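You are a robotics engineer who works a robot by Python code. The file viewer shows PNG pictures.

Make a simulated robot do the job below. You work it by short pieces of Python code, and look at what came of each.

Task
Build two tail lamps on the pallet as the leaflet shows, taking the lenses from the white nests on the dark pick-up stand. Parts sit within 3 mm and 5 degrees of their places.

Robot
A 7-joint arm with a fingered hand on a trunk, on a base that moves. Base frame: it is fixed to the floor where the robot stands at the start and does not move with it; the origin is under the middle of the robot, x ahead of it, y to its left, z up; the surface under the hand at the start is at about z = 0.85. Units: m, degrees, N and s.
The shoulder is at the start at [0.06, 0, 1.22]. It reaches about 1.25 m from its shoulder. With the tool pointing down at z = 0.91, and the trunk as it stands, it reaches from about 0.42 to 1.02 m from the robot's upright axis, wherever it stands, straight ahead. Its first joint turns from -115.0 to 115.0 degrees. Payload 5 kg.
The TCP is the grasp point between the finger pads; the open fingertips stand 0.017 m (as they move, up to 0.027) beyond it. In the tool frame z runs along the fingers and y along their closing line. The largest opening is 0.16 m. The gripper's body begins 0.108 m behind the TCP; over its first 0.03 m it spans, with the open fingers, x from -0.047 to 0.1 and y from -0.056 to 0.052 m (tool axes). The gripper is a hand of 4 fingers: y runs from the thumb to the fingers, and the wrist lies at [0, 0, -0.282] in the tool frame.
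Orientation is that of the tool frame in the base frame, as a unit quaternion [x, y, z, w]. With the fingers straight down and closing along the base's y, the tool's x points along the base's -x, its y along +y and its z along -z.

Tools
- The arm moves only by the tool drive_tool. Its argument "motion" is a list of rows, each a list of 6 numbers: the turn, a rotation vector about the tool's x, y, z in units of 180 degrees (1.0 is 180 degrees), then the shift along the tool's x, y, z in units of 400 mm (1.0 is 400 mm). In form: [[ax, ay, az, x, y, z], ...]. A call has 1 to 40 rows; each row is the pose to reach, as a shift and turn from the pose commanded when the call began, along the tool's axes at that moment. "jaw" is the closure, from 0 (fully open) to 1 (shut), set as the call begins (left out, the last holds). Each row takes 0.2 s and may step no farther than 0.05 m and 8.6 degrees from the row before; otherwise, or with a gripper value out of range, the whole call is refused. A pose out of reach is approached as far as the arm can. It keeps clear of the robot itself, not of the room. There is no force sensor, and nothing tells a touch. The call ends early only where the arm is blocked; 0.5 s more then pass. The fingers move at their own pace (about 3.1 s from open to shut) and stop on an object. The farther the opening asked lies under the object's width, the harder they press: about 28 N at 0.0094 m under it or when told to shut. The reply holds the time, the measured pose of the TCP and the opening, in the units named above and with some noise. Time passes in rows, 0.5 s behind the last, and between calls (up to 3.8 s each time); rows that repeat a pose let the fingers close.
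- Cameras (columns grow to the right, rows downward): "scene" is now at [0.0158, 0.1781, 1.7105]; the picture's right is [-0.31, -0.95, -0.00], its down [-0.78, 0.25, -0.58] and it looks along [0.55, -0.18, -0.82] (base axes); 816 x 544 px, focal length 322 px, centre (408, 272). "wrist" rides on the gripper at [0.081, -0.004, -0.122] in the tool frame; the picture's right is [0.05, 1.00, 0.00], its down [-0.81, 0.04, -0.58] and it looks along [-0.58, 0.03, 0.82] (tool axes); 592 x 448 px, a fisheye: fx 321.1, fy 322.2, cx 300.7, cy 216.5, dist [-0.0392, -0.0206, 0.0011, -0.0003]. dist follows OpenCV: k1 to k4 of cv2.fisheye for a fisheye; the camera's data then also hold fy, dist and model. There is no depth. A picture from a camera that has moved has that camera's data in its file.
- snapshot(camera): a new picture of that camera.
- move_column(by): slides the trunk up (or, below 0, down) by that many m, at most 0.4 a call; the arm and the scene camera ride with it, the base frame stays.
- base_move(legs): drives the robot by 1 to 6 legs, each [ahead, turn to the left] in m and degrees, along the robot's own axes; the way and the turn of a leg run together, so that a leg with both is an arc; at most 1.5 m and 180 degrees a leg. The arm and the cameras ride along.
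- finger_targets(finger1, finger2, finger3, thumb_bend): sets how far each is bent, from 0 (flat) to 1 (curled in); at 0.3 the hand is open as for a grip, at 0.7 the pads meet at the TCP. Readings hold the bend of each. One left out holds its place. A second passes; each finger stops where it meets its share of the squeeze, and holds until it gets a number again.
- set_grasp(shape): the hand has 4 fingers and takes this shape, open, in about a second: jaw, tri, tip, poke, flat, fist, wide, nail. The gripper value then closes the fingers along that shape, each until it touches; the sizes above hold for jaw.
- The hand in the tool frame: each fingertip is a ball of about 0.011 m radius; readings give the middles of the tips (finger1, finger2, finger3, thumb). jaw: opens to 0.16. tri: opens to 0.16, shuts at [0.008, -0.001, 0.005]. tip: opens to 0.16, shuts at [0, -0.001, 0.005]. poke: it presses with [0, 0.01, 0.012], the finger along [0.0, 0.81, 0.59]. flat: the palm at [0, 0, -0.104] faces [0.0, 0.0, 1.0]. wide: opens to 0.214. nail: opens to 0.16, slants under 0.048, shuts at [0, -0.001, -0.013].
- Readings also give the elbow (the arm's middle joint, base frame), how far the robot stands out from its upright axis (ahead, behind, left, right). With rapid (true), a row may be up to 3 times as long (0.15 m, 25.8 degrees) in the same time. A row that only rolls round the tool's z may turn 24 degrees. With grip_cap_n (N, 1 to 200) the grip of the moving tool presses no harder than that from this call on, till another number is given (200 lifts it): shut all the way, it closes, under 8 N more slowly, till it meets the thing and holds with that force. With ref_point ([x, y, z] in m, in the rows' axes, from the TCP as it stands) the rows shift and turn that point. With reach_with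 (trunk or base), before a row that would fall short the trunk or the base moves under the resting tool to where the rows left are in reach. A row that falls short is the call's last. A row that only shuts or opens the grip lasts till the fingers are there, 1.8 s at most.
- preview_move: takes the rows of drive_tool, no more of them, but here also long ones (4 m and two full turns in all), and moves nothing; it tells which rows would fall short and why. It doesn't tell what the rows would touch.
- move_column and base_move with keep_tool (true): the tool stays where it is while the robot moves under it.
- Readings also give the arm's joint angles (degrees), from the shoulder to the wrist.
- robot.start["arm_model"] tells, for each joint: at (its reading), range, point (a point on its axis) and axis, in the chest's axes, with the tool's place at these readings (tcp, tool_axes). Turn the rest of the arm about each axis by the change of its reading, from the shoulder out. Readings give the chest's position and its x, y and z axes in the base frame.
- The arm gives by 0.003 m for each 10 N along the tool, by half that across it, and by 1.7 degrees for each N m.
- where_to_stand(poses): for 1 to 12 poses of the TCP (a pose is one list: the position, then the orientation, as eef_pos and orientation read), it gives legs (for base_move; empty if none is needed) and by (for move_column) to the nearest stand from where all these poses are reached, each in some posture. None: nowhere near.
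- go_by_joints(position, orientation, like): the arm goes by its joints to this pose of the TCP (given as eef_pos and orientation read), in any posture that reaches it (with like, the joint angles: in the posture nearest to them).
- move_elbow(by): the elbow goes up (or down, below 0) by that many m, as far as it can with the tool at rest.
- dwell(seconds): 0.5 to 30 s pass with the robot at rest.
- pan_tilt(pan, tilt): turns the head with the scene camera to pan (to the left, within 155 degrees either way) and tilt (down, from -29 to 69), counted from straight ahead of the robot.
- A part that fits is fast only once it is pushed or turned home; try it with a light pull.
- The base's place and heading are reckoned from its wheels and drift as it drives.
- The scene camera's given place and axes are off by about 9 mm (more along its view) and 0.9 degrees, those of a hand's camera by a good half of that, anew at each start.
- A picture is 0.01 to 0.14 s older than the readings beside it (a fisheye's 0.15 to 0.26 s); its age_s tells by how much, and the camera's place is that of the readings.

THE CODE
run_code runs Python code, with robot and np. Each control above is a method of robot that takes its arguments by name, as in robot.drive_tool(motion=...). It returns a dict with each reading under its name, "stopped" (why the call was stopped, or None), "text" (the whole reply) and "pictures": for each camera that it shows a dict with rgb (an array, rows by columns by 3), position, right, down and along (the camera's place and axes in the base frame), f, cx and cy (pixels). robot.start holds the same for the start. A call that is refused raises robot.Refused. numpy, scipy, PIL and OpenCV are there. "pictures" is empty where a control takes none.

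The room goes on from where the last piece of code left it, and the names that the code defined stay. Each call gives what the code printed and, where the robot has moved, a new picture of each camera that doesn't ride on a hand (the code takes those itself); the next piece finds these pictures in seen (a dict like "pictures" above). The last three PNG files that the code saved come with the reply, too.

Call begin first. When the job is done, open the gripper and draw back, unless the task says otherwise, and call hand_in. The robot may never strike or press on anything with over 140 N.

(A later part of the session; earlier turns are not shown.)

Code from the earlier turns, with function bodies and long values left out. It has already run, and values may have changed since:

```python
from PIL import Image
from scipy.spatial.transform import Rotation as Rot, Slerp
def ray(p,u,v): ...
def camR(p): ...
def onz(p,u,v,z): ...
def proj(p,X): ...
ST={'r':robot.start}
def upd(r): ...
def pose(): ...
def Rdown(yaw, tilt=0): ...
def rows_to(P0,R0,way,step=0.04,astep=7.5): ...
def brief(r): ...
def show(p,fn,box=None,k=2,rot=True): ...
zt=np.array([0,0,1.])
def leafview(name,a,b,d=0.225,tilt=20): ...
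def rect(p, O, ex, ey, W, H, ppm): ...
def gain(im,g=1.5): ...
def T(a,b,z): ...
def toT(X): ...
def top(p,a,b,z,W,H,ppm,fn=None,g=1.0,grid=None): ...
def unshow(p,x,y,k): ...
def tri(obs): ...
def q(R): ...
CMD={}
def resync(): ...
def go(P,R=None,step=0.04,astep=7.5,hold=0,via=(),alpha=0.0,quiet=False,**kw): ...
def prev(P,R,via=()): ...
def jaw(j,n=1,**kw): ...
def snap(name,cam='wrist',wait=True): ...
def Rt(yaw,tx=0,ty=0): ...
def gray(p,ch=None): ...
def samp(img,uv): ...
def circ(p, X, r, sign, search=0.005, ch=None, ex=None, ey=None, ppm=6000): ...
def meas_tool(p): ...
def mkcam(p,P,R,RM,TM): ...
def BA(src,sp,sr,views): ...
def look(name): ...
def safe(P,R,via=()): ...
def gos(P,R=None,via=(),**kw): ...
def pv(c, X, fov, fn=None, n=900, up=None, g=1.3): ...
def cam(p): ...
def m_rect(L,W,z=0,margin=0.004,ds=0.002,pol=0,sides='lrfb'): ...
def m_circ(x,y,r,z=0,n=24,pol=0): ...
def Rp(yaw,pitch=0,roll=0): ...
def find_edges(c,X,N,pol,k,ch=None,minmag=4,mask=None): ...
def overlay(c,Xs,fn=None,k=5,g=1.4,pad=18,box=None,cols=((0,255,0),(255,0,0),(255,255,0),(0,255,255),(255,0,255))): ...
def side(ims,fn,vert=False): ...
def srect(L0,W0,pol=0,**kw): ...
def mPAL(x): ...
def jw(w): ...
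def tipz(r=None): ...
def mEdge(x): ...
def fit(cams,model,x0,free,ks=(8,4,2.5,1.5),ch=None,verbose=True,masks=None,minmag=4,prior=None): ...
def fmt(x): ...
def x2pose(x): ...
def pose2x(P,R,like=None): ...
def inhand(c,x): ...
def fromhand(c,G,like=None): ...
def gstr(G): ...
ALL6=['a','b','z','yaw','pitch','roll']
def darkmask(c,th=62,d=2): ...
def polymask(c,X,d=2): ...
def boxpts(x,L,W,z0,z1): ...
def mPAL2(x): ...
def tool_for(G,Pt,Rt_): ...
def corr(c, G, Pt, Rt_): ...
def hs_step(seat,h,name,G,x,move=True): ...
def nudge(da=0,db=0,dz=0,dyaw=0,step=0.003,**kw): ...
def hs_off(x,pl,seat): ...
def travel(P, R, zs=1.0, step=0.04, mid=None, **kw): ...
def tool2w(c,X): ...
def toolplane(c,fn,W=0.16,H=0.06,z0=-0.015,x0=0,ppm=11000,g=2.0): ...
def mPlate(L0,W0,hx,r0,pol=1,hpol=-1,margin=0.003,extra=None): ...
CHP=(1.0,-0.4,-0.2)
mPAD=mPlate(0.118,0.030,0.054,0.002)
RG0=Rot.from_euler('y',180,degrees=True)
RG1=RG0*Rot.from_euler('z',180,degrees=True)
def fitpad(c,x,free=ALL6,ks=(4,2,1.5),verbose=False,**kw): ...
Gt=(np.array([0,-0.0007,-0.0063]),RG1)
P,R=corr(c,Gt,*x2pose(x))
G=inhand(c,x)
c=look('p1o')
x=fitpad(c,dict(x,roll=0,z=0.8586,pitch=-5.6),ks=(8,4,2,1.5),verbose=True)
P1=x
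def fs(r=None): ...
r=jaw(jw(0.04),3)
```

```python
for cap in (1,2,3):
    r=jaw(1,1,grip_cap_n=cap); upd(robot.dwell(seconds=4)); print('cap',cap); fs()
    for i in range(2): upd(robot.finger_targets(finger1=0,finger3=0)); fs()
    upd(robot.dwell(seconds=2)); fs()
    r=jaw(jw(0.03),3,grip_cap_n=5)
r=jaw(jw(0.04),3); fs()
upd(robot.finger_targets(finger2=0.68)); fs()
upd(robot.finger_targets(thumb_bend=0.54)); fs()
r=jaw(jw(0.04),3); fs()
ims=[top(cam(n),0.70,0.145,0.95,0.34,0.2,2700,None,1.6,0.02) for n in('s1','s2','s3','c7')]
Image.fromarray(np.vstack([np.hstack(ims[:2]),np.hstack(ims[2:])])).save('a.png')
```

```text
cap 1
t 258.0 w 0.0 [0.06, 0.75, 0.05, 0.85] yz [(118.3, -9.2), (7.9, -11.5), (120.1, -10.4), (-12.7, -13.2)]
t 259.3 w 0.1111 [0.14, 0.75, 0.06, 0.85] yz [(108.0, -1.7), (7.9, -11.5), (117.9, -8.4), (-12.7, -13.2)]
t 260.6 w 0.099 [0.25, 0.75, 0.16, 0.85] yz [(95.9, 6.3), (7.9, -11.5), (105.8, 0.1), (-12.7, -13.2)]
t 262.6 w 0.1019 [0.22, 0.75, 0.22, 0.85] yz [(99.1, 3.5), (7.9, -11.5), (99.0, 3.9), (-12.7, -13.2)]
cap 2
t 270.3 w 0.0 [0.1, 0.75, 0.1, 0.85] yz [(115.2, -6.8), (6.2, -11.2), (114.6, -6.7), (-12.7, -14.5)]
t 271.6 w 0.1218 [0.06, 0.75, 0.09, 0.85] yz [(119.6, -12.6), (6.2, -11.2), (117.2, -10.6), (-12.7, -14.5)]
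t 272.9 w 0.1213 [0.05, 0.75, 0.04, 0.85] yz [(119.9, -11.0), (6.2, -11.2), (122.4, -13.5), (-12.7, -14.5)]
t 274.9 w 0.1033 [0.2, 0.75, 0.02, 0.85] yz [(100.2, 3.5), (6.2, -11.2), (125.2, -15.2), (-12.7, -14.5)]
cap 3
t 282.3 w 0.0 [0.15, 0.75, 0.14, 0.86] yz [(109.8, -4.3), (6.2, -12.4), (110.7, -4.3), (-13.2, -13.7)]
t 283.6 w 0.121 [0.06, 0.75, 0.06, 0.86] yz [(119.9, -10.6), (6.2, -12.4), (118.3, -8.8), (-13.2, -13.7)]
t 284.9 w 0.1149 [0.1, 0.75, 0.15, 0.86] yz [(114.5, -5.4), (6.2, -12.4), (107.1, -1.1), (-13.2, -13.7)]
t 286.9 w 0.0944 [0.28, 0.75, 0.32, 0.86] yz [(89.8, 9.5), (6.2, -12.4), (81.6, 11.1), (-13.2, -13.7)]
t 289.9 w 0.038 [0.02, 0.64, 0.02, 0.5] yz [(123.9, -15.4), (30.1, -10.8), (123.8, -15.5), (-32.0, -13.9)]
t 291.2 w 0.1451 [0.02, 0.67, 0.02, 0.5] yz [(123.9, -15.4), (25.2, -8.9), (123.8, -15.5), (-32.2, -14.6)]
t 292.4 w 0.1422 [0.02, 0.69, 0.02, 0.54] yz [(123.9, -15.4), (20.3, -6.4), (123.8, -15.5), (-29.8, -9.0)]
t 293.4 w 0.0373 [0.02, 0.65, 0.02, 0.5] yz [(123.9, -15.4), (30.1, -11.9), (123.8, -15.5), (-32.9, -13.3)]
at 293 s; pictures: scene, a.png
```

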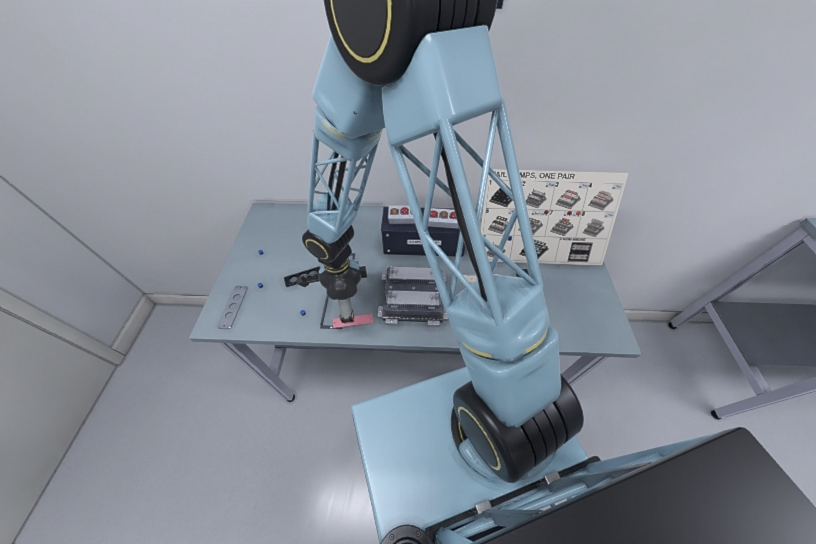

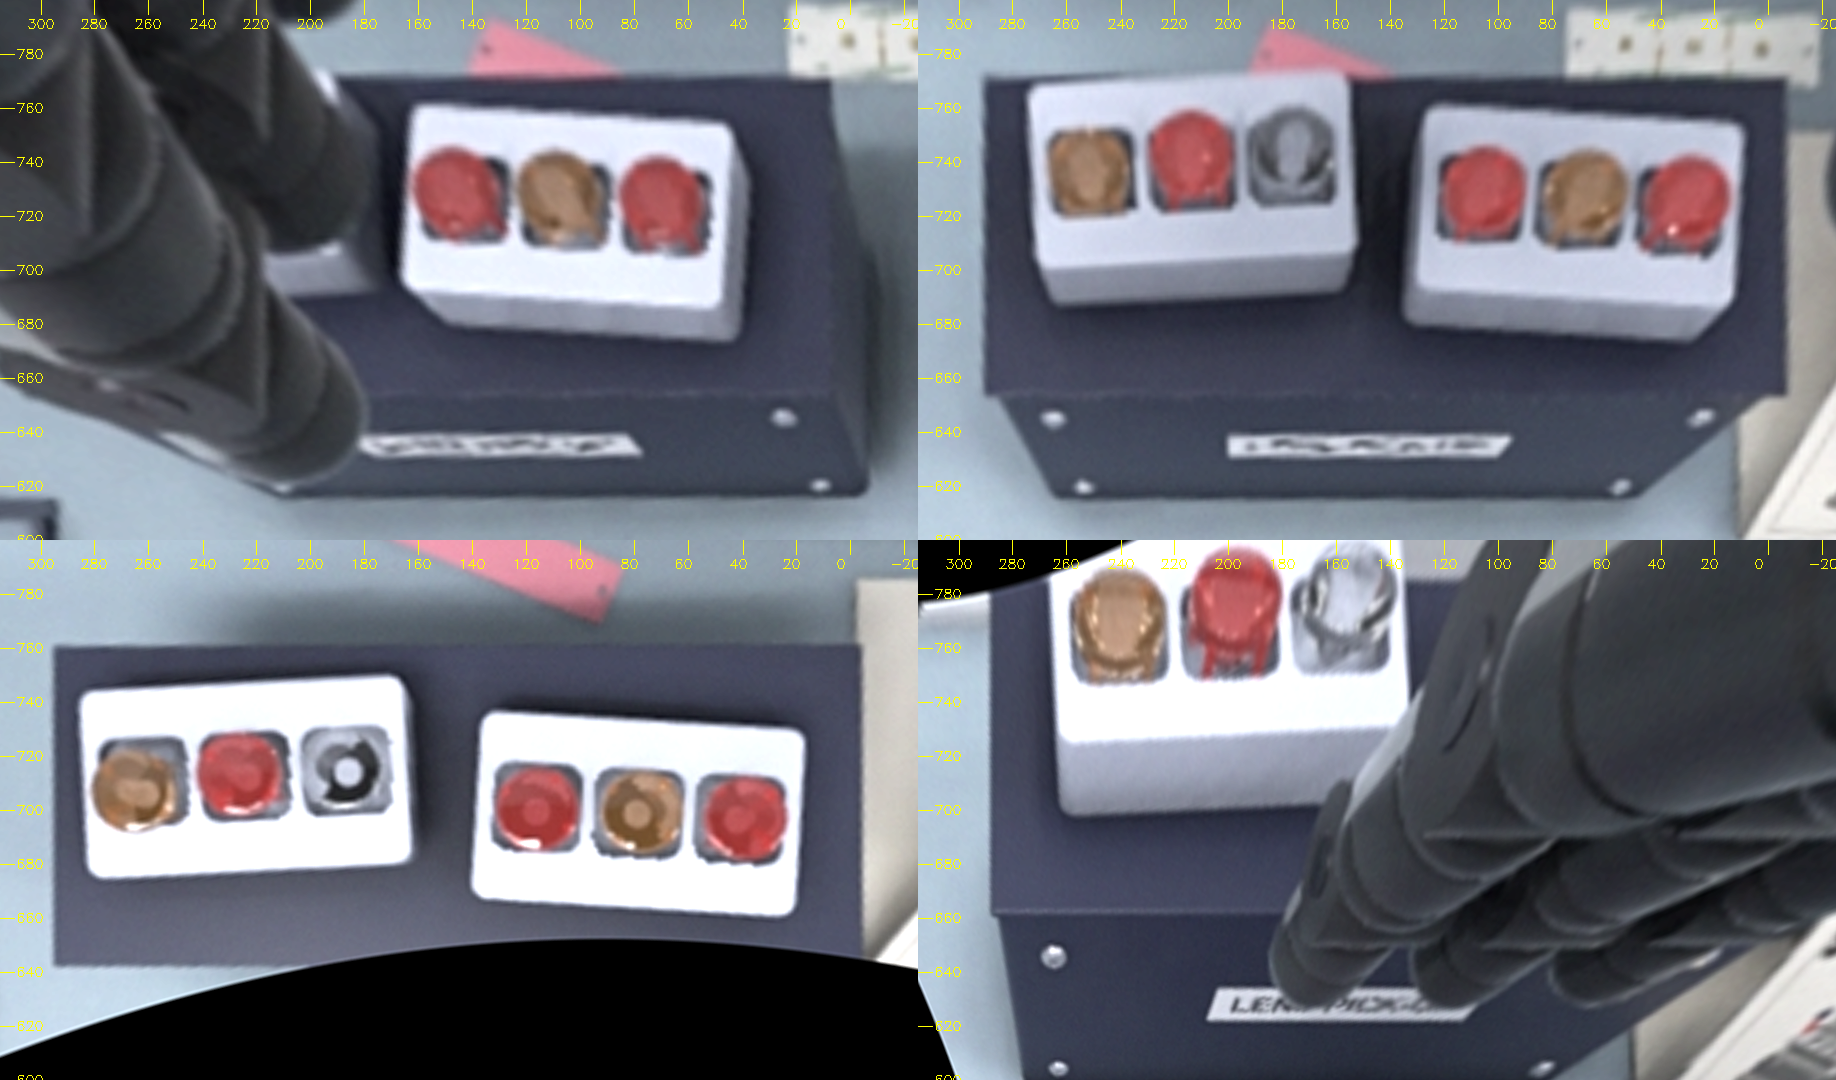

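```python
def RGroll(roll,flip):   # part orientation in the tool; roll>0 lifts the finger side of the tool
    return Rot.from_euler('x',roll,degrees=True)*(RG1 if flip else RG0)
# check the sign
R=Rp(0)*RGroll(3,0).inv(); print('finger side z',R.apply([0,0.1,0])[2])
r=jaw(jw(0.04),2,grip_cap_n=2)
c=look('p1c'); x=fitpad(c,P1,['a','b','z','yaw','pitch'],ks=(8,4,2,1.5),verbose=True); x['roll']=0
Gt=(np.array([0,-0.001,-0.0085]),RGroll(3,1))
P,R=corr(c,Gt,*x2pose(x)); go(P+0.025*zt,R); go(P+0.004*zt,R,step=0.008)
for i in range(2):
    c=look('tt'); x=fitpad(c,x,['a','b','z','yaw']); print(gstr(inhand(c,x)))
    P,R=corr(c,Gt,*x2pose(x)); go(CMD['P']+0.8*(P-CMD['P']),step=0.003)
c=look('tt'); x=fitpad(c,x,['a','b','z','yaw']); print(gstr(inhand(c,x))); fs()
for w in (0.032,0.028):
    jaw(jw(w),2); fs()
    c=look('tt'); x=fitpad(c,x,ks=(6,4,2,1.5)); print(gstr(inhand(c,x)))
overlay(c,x['_X'],'a.png',k=3,box=(0,0,592,448));
```

```text
finger side z 0.005233595624294384
pitch=-5.07 roll=-0.96 bias=0.03 a=381.32 b=352.44 z=858.42 yaw=102.91 | inl 196/196 rms 0.14
inhand [-2.39 -1.54 -4.6 ] ypr [ 1.7988e+02 -1.5000e-01  2.8700e+00]
inhand [-0.1  -1.13 -7.72] ypr [ 1.7987e+02 -6.0000e-02  2.9500e+00]
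inhand [-0.09 -0.98 -8.37] ypr [ 1.7989e+02 -7.0000e-02  2.7400e+00]
t 298.8 w 0.038 [0.02, 0.65, 0.02, 0.5] yz [(123.9, -15.4), (30.1, -11.9), (123.8, -15.5), (-32.9, -13.3)]
t 300.3 w 0.0326 [0.07, 0.67, 0.08, 0.52] yz [(118.7, -9.3), (26.6, -12.2), (117.8, -8.9), (-28.6, -14.1)]
inhand [-0.16 -1.04 -8.52] ypr [179.9   -0.     2.23]
t 302.1 w 0.0285 [0.02, 0.68, 0.04, 0.53] yz [(123.7, -14.7), (25.3, -11.8), (122.4, -12.4), (-27.4, -14.6)]
inhand [-0.17 -1.06 -8.54] ypr [1.7991e+02 1.0000e-02 2.1700e+00]
at 303 s; pictures: scene, a.png
```

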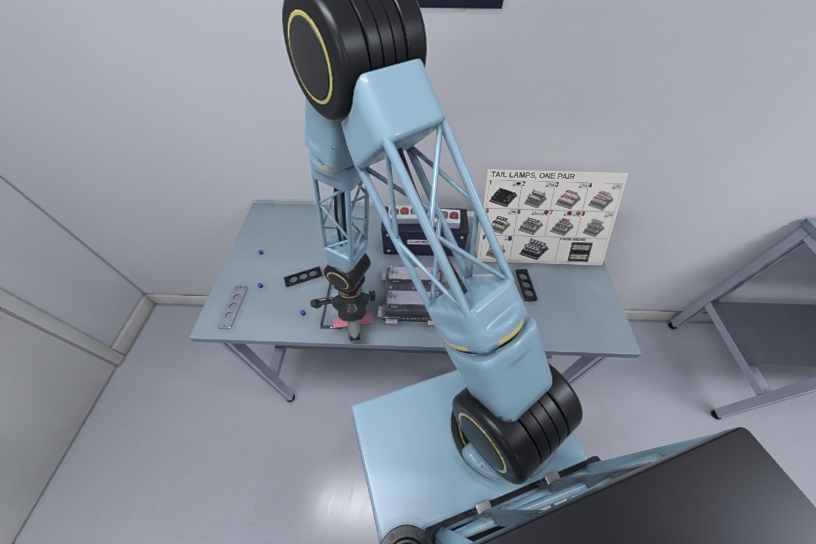

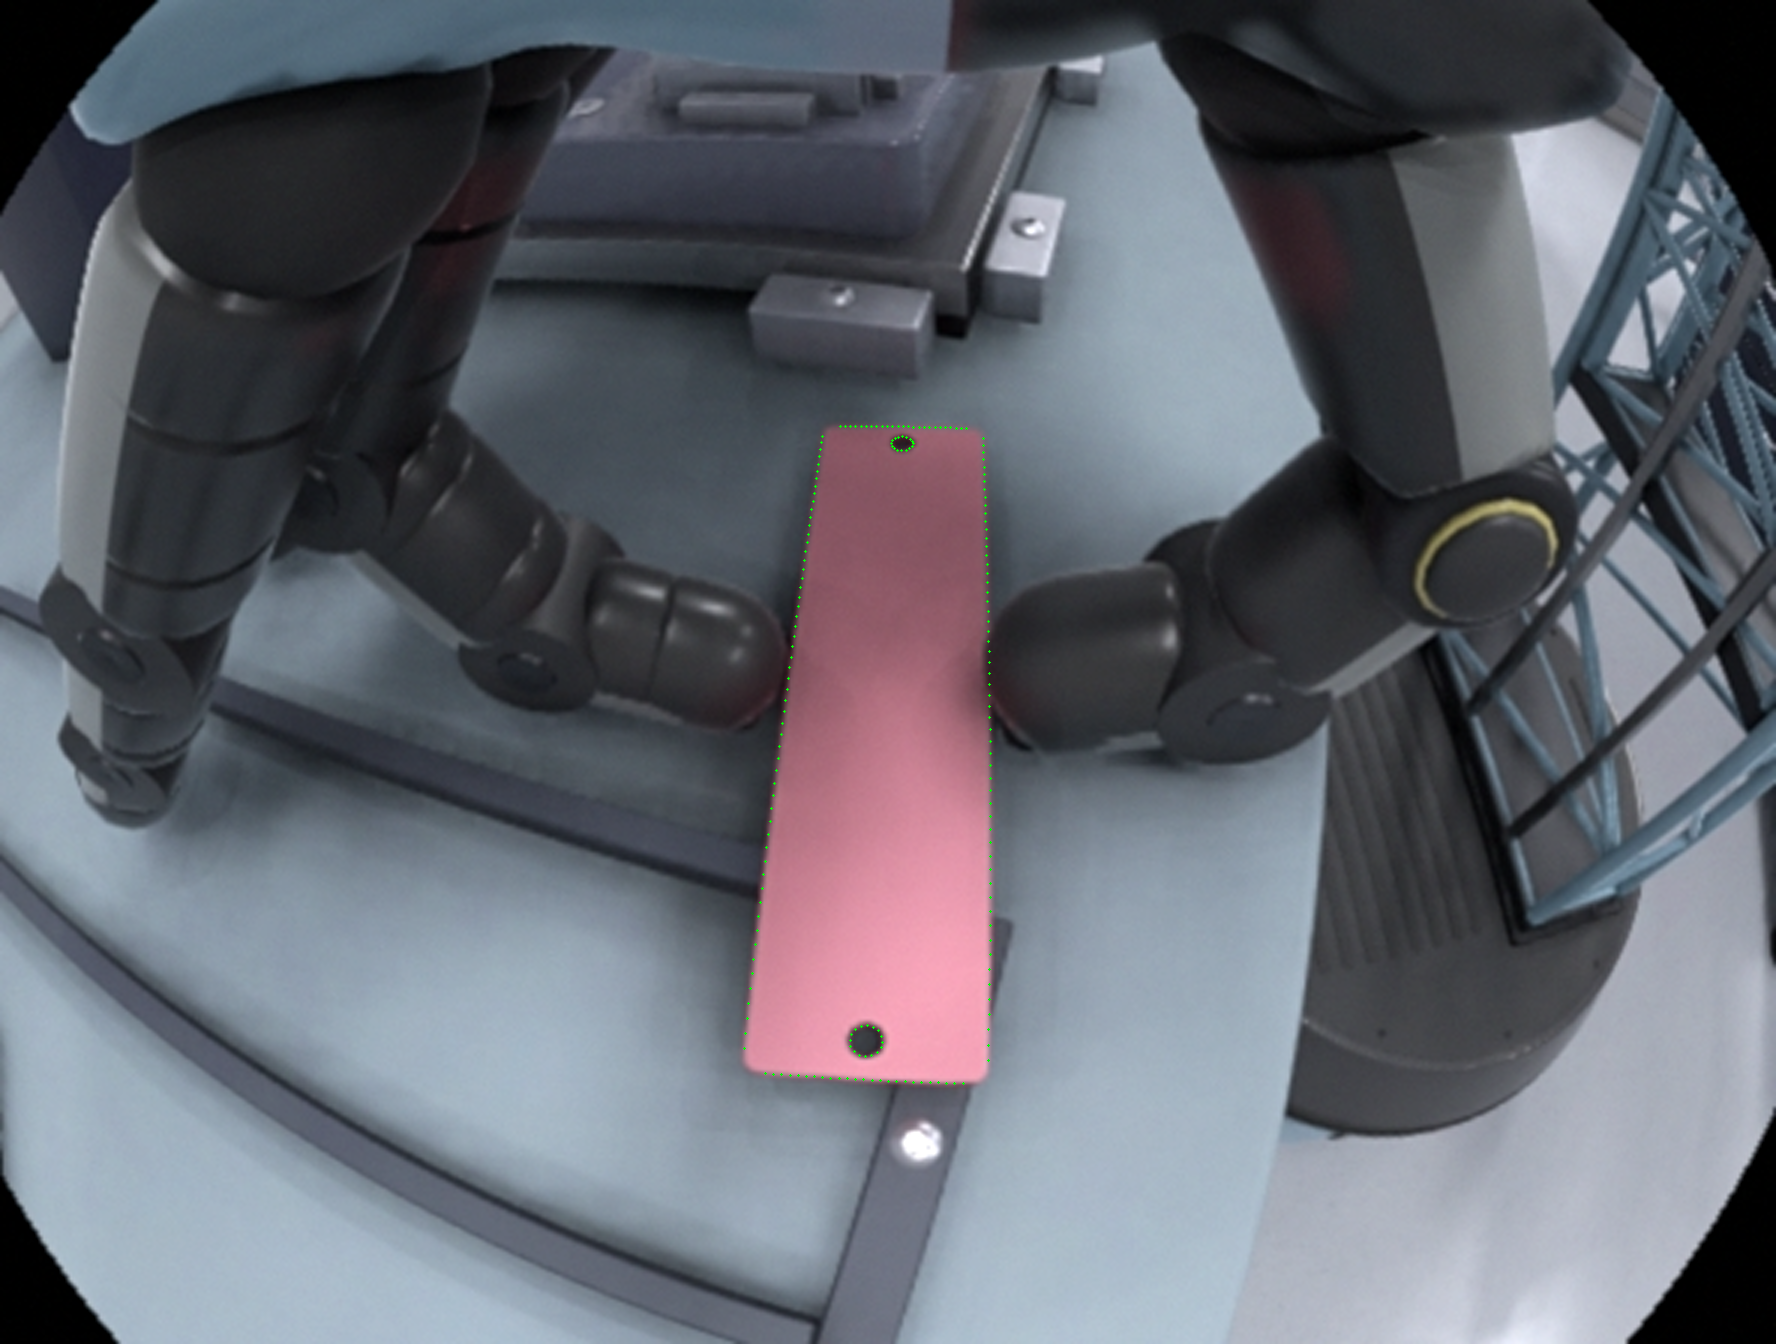

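```python
jaw(1,3,grip_cap_n=2); upd(robot.dwell(seconds=1)); fs()
c=look('p1g'); x=fitpad(c,x,ks=(6,4,2,1.5),verbose=True); G=inhand(c,x); print(gstr(G))
go(CMD['P']+0.012*zt,step=0.004)
c=look('p1l'); x=fitpad(c,fromhand(c,G,x),ks=(10,6,4,2,1.5),verbose=True); G=inhand(c,x); print(gstr(G)); fs()
overlay(c,x['_X'],'a.png',k=3,box=(0,0,592,448));
```

```text
t 304.9 w 0.024 [0.09, 0.7, 0.1, 0.53] yz [(117.2, -7.6), (22.2, -11.7), (115.5, -8.3), (-26.7, -13.8)]
pitch=-5.14 roll=-0.97 bias=0.03 a=380.95 b=351.41 z=858.37 yaw=102.97 | inl 175/196 rms 0.16
inhand [-0.21 -1.26 -8.33] ypr [ 1.7994e+02 -1.3000e-01  1.8600e+00]
pitch=-4.83 roll=-1.77 bias=0.03 a=380.36 b=350.70 z=858.10 yaw=103.10 | inl 159/196 rms 0.18
inhand [-0.7  -1.99  3.9 ] ypr [-1.7997e+02  6.0000e-02  1.0500e+00]
t 307.2 w 0.0 [0.02, 0.75, 0.02, 0.84] yz [(124.5, -15.0), (7.9, -11.5), (123.9, -15.5), (-11.6, -12.8)]
at 307 s; pictures: scene, a.png
```

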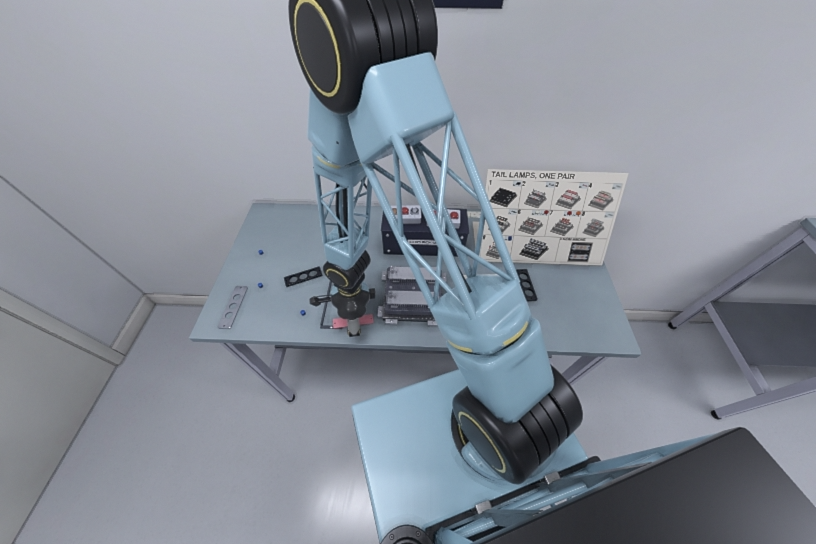

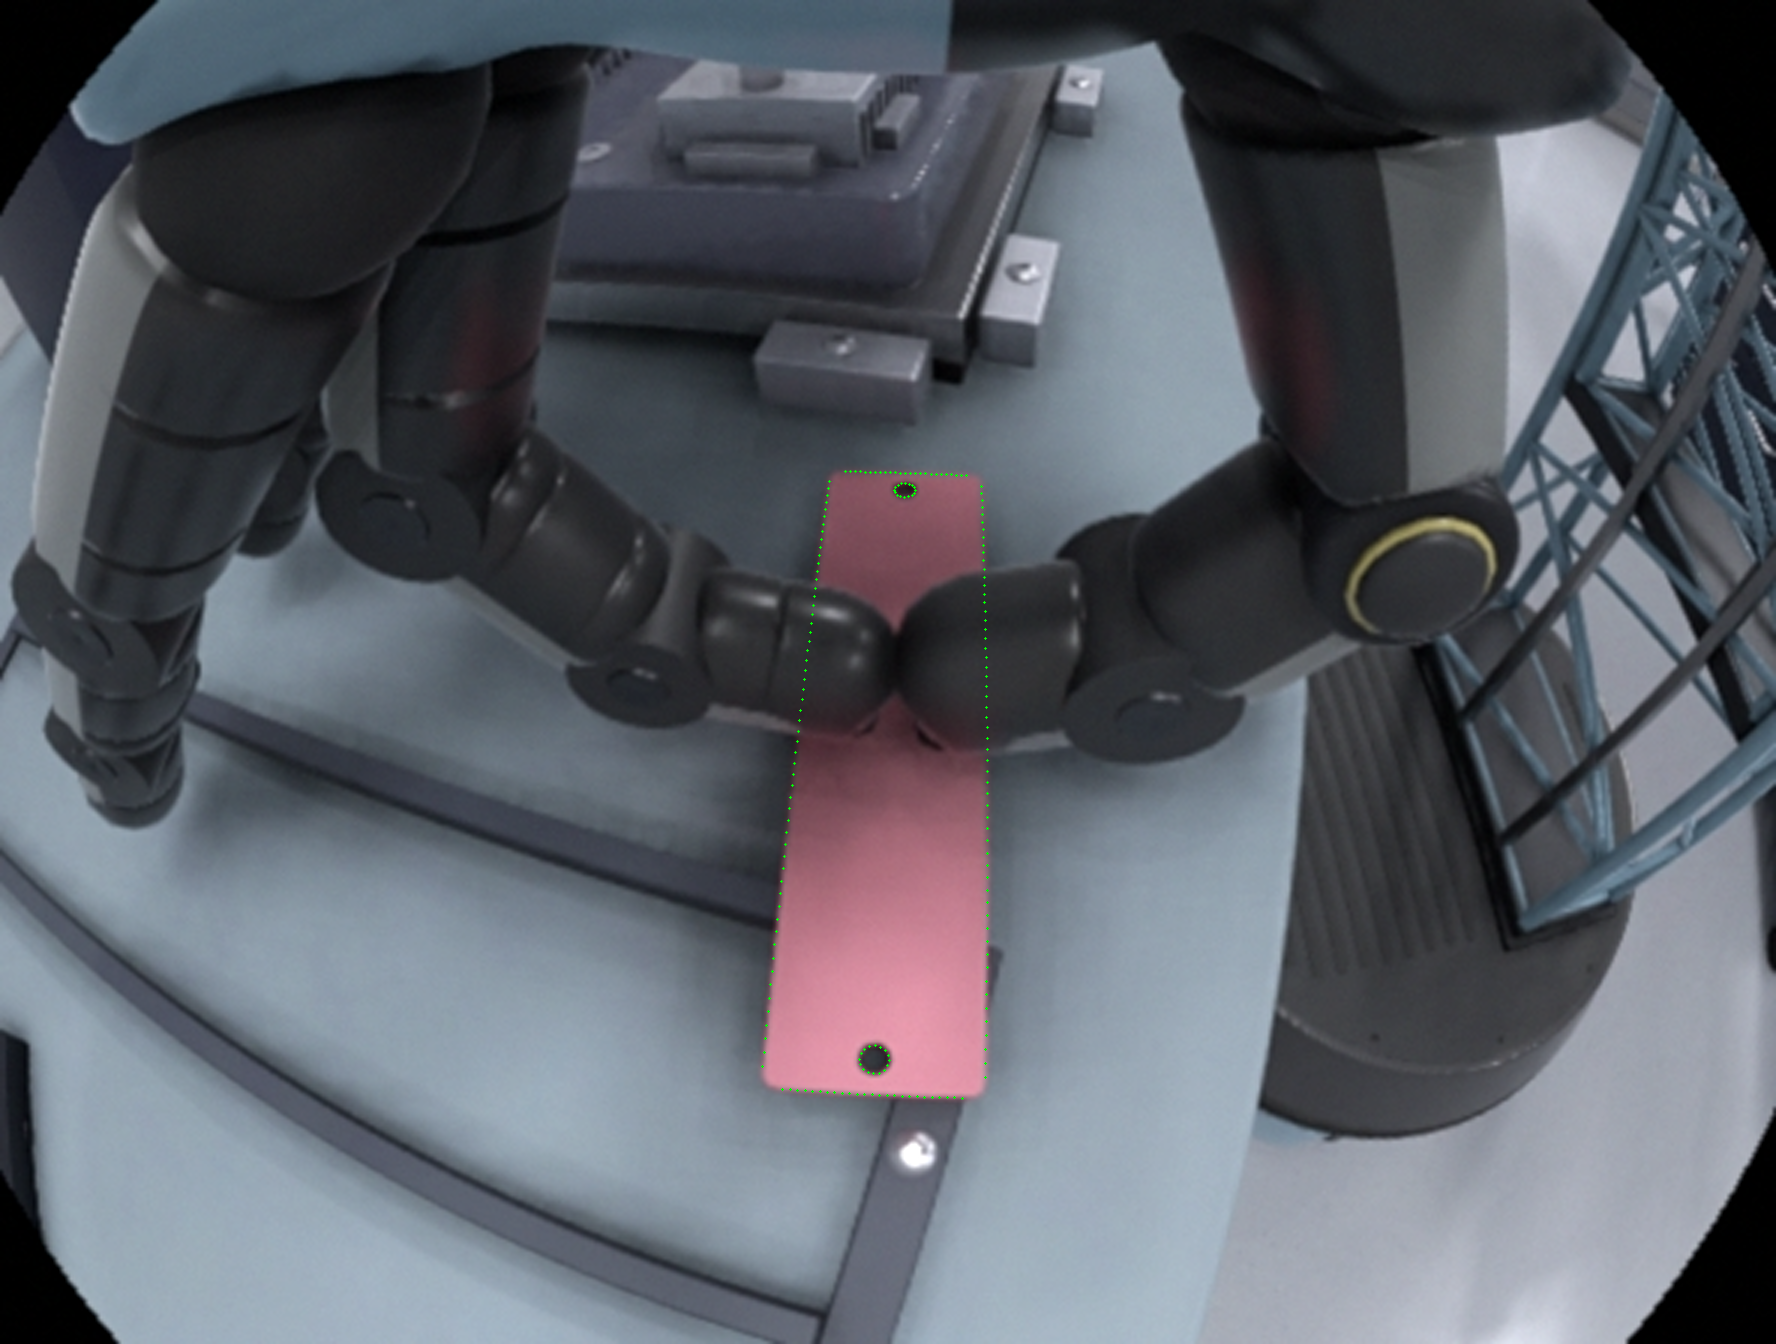

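```python
jaw(jw(0.04),3,grip_cap_n=3)
c=look('tt'); x=fitpad(c,dict(x,roll=0),['a','b','z','yaw','pitch'],verbose=True)
Gt=(np.array([0.002,-0.001,-0.0105]),RGroll(3,1))
P,R=corr(c,Gt,*x2pose(x)); go(P+0.002*zt,R,step=0.005)
for i in range(2):
    c=look('tt'); x=fitpad(c,x,['a','b','z','yaw']); print(gstr(inhand(c,x)),ST['r']['eef_pos'][2],CMD['P'][2])
    P,R=corr(c,Gt,*x2pose(x)); P[2]=max(P[2],0.8475); go(CMD['P']+0.8*(P-CMD['P']),step=0.003)
c=look('tt'); x=fitpad(c,x,['a','b','z','yaw']); print(gstr(inhand(c,x)),ST['r']['eef_pos'][2],CMD['P'][2]); fs()
jaw(1,3,grip_cap_n=2); upd(robot.dwell(seconds=1)); fs()
c=look('p1g'); x=fitpad(c,x,ks=(6,4,2,1.5),verbose=True); G=inhand(c,x); print(gstr(G))
go(CMD['P']+0.012*zt,step=0.004)
c=look('p1l'); x=fitpad(c,fromhand(c,G,x),ks=(10,6,4,2,1.5),verbose=True); G=inhand(c,x); print(gstr(G)); fs()
overlay(c,x['_X'],'a.png',k=2,box=(0,0,592,448));
```

```text
pitch=-4.92 roll=0.00 bias=0.03 a=380.39 b=350.74 z=858.23 yaw=103.11 | inl 195/196 rms 0.20
inhand [ 1.26 -1.63 -8.07] ypr [-1.7995e+02  8.0000e-02  2.7600e+00] 0.8497 0.8496723955188685
inhand [ 1.76 -0.4  -8.95] ypr [-1.7987e+02 -4.0000e-02  2.7300e+00] 0.8491 0.8479344791037737
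inhand [ 2.25 -1.72 -8.43] ypr [-1.7979e+02  6.0000e-02  2.5900e+00] 0.8494 0.8475868958207547
t 313.0 w 0.0394 [0.01, 0.64, 0.01, 0.5] yz [(124.5, -15.0), (30.5, -12.1), (125.0, -14.4), (-32.8, -13.7)]
t 315.5 w 0.0245 [0.09, 0.7, 0.09, 0.52] yz [(117.1, -8.3), (21.2, -11.9), (116.8, -8.0), (-26.8, -15.6)]
pitch=-4.85 roll=-0.61 bias=0.03 a=379.10 b=350.83 z=857.37 yaw=103.26 | inl 175/196 rms 0.16
inhand [ 2.92 -2.83 -9.18] ypr [-1.7977e+02  1.1000e-01  2.0700e+00]
pitch=-4.92 roll=-0.83 bias=0.03 a=379.83 b=350.56 z=858.32 yaw=103.17 | inl 159/196 rms 0.18
inhand [ 1.49 -3.46  1.11] ypr [-1.7984e+02  7.0000e-02  2.0500e+00]
t 317.7 w 0.0 [0.02, 0.75, 0.02, 0.61] yz [(124.1, -14.1), (6.8, -11.4), (122.6, -12.7), (-14.4, -13.2)]
at 318 s; pictures: scene, a.png
```

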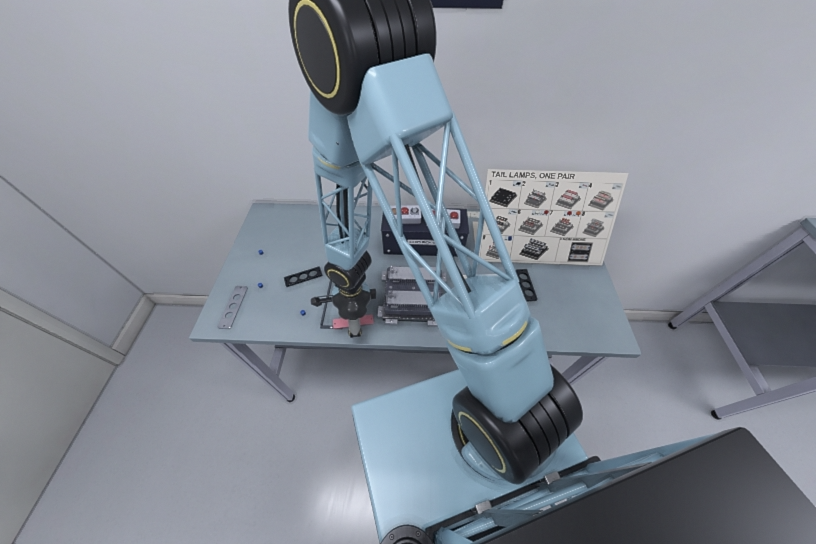

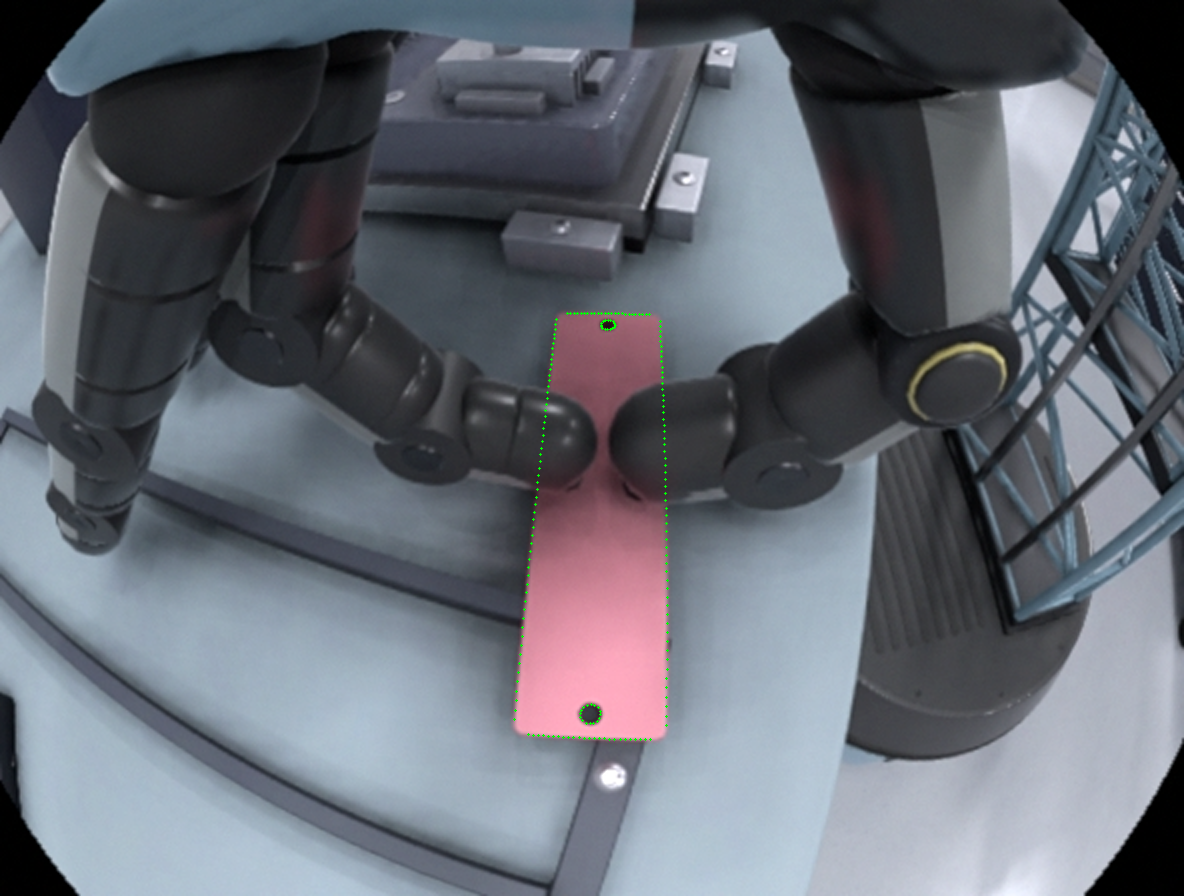

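```python
P1=x; jaw(jw(0.04),2,grip_cap_n=5)
travel(T(0.38,0.351,0.90),Rt(103),1.0,mid=[(T(0.40,0.36,1.0),Rt(10))]); c=look('tt'); brief(ST['r'])
x=fitpad(c,dict(P1,roll=0),['a','b','z','yaw','pitch'],ks=(6,4,2,1.5),verbose=True)
R=Rt(x['yaw'],-1.5); print(R.apply([0,0.1,0])[2]); P=T(x['a'],x['b'],0.856)+R.apply([0,0.001,0])
go(P,R,step=0.01); c=look('tt'); x=fitpad(c,x,['a','b','z','yaw']); print(gstr(inhand(c,x)))
overlay(c,x['_X'],'a.png',k=2.5,box=(0,0,592,448));
```

```text
t 326.7 pos [0.4765, 0.1973, 0.9013] q [-0.661, 0.751, 0.0, -0.001] w 0.0393 stop None J [19.6, 47.7, 52.6, 133.1, -72.6, 38.1, -82.6]
pitch=-4.99 roll=0.00 bias=0.03 a=379.16 b=351.55 z=858.87 yaw=103.18 | inl 193/196 rms 0.19
0.002617694830787317
inhand [-0.11 -1.03 -1.78] ypr [ 0.31 -4.92 -1.67]
at 329 s; pictures: scene, a.png
```

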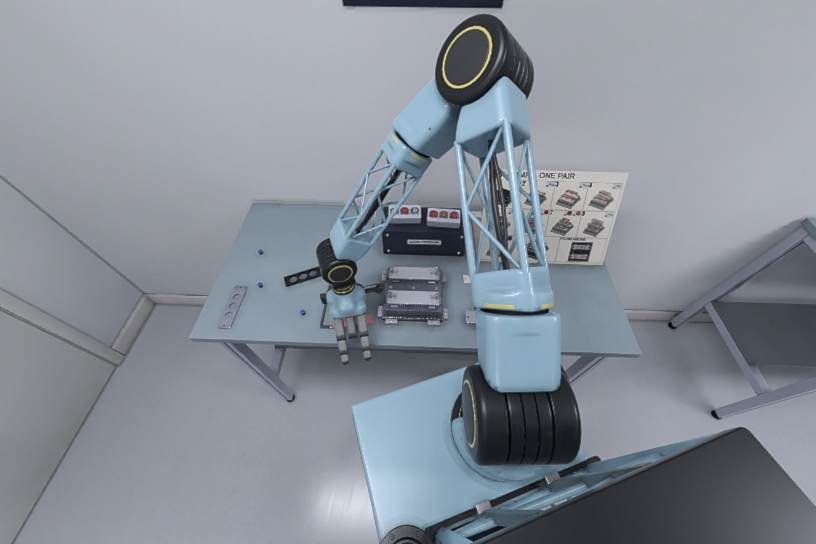

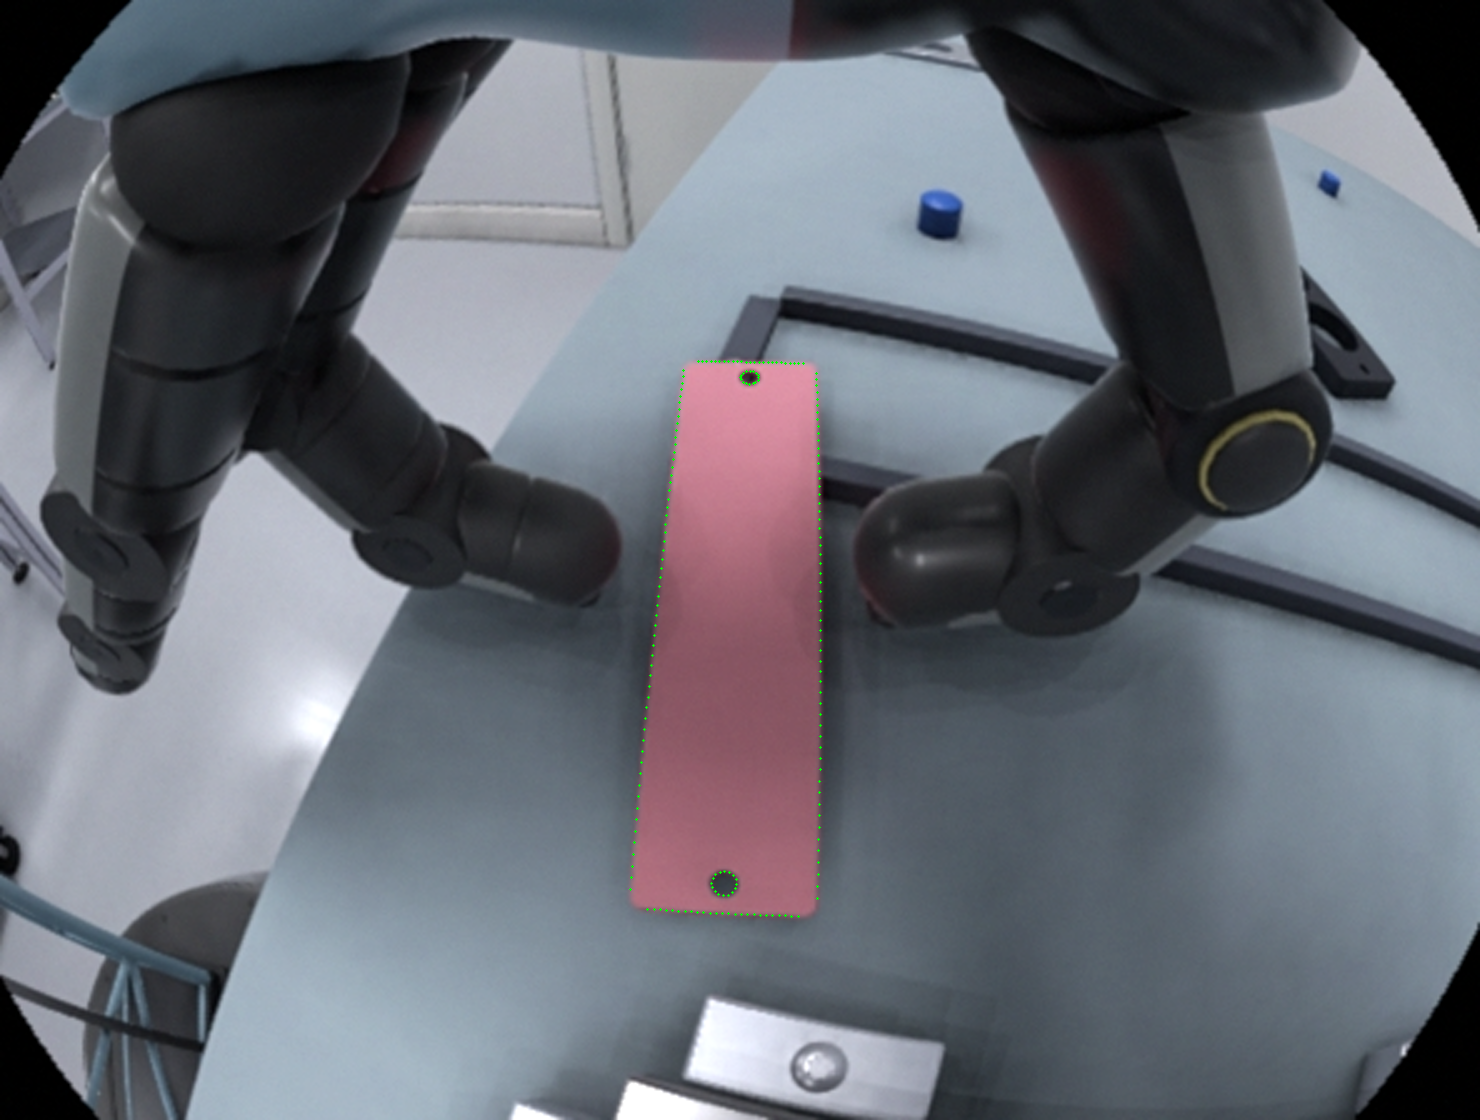

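```python
go(np.array([P[0],P[1],0.8492]),step=0.003); jaw(jw(0.021),4,grip_cap_n=2); fs()
c=look('tt'); x=fitpad(c,x,verbose=True); G=inhand(c,x); print(gstr(G))
go(T(0.372,0.343,0.8492),Rt(92,-1.5),step=0.004,astep=3); c=look('tt'); x=fitpad(c,fromhand(c,G,x),ks=(10,6,4,2,1.5),verbose=True); G=inhand(c,x); print(gstr(G)); fs()
overlay(c,x['_X'],'a.png',k=2.5,box=(0,0,592,448));
```

```text
t 331.2 w 0.024 [0.08, 0.7, 0.08, 0.53] yz [(119.0, -10.5), (21.3, -12.0), (115.8, -7.1), (-27.0, -13.7)]
pitch=-5.03 roll=-1.14 bias=0.03 a=380.75 b=351.37 z=857.58 yaw=103.24 | inl 172/196 rms 0.19
inhand [ 1.02 -1.93 -8.31] ypr [ 0.41 -4.87 -2.69]
pitch=-4.61 roll=-0.16 bias=0.03 a=373.89 b=342.53 z=857.34 yaw=95.00 | inl 172/196 rms 0.22
inhand [ 0.58 -2.08 -7.85] ypr [ 3.11 -4.35 -1.74]
t 333.4 w 0.0239 [0.1, 0.7, 0.09, 0.53] yz [(115.8, -7.7), (21.3, -12.0), (114.6, -6.0), (-26.2, -14.3)]
at 333 s; pictures: scene, a.png
```

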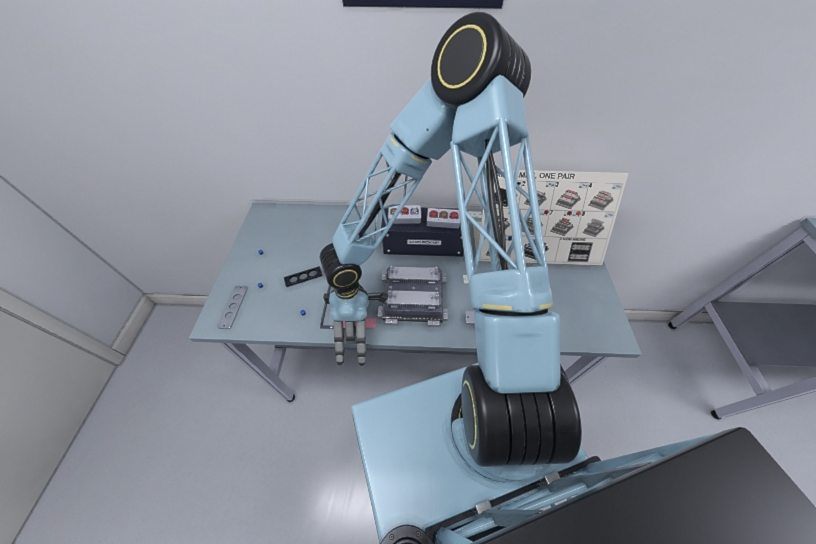

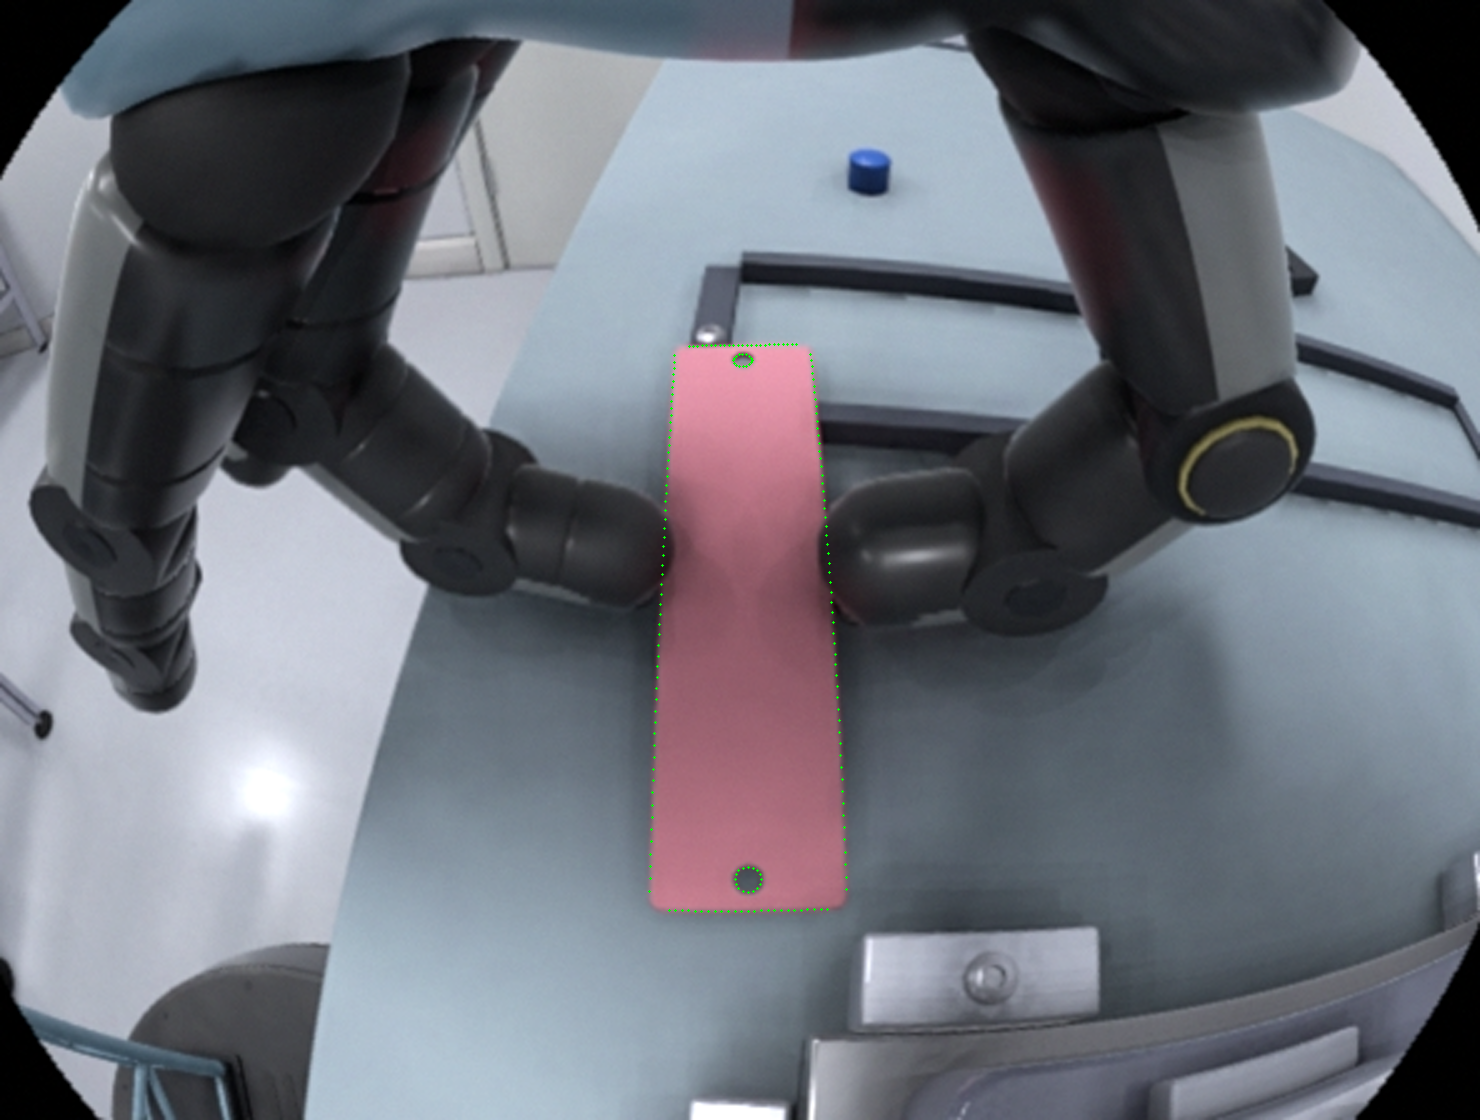

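```python
go(T(0.365,0.335,0.8492),Rt(85,-1.5),step=0.004,astep=3); c=look('tt'); x=fitpad(c,fromhand(c,G,x),ks=(10,6,4,2,1.5),verbose=True); G=inhand(c,x); print(gstr(G)); fs()
go(T(0.363,0.316,0.8492),step=0.004,astep=3); c=look('tt'); 
x=fitpad(c,dict(fromhand(c,G,x),z=0.8535,pitch=-1,roll=0),ks=(12,8,4,2,1.5),verbose=True); G=inhand(c,x); print(gstr(G)); fs()
overlay(c,x['_X'],'a.png',k=2.5,box=(0,0,592,448));
```

```text
pitch=-4.28 roll=1.39 bias=0.03 a=367.97 b=334.34 z=857.39 yaw=88.71 | inl 172/196 rms 0.18
inhand [ 0.27 -2.07 -7.73] ypr [ 3.96 -4.04 -0.03]
t 334.9 w 0.0239 [0.1, 0.7, 0.09, 0.53] yz [(115.8, -7.7), (21.3, -12.0), (114.6, -6.0), (-26.2, -14.3)]
pitch=-0.33 roll=-2.35 bias=0.03 a=364.81 b=320.52 z=852.75 yaw=87.07 | inl 166/196 rms 0.16
inhand [-4.59 -0.85 -3.88] ypr [ 2.21 -0.05 -3.84]
t 336.9 w 0.0215 [0.02, 0.71, 0.02, 0.55] yz [(123.3, -15.4), (21.1, -12.2), (125.2, -14.3), (-23.2, -14.3)]
at 337 s; pictures: scene, a.png
```

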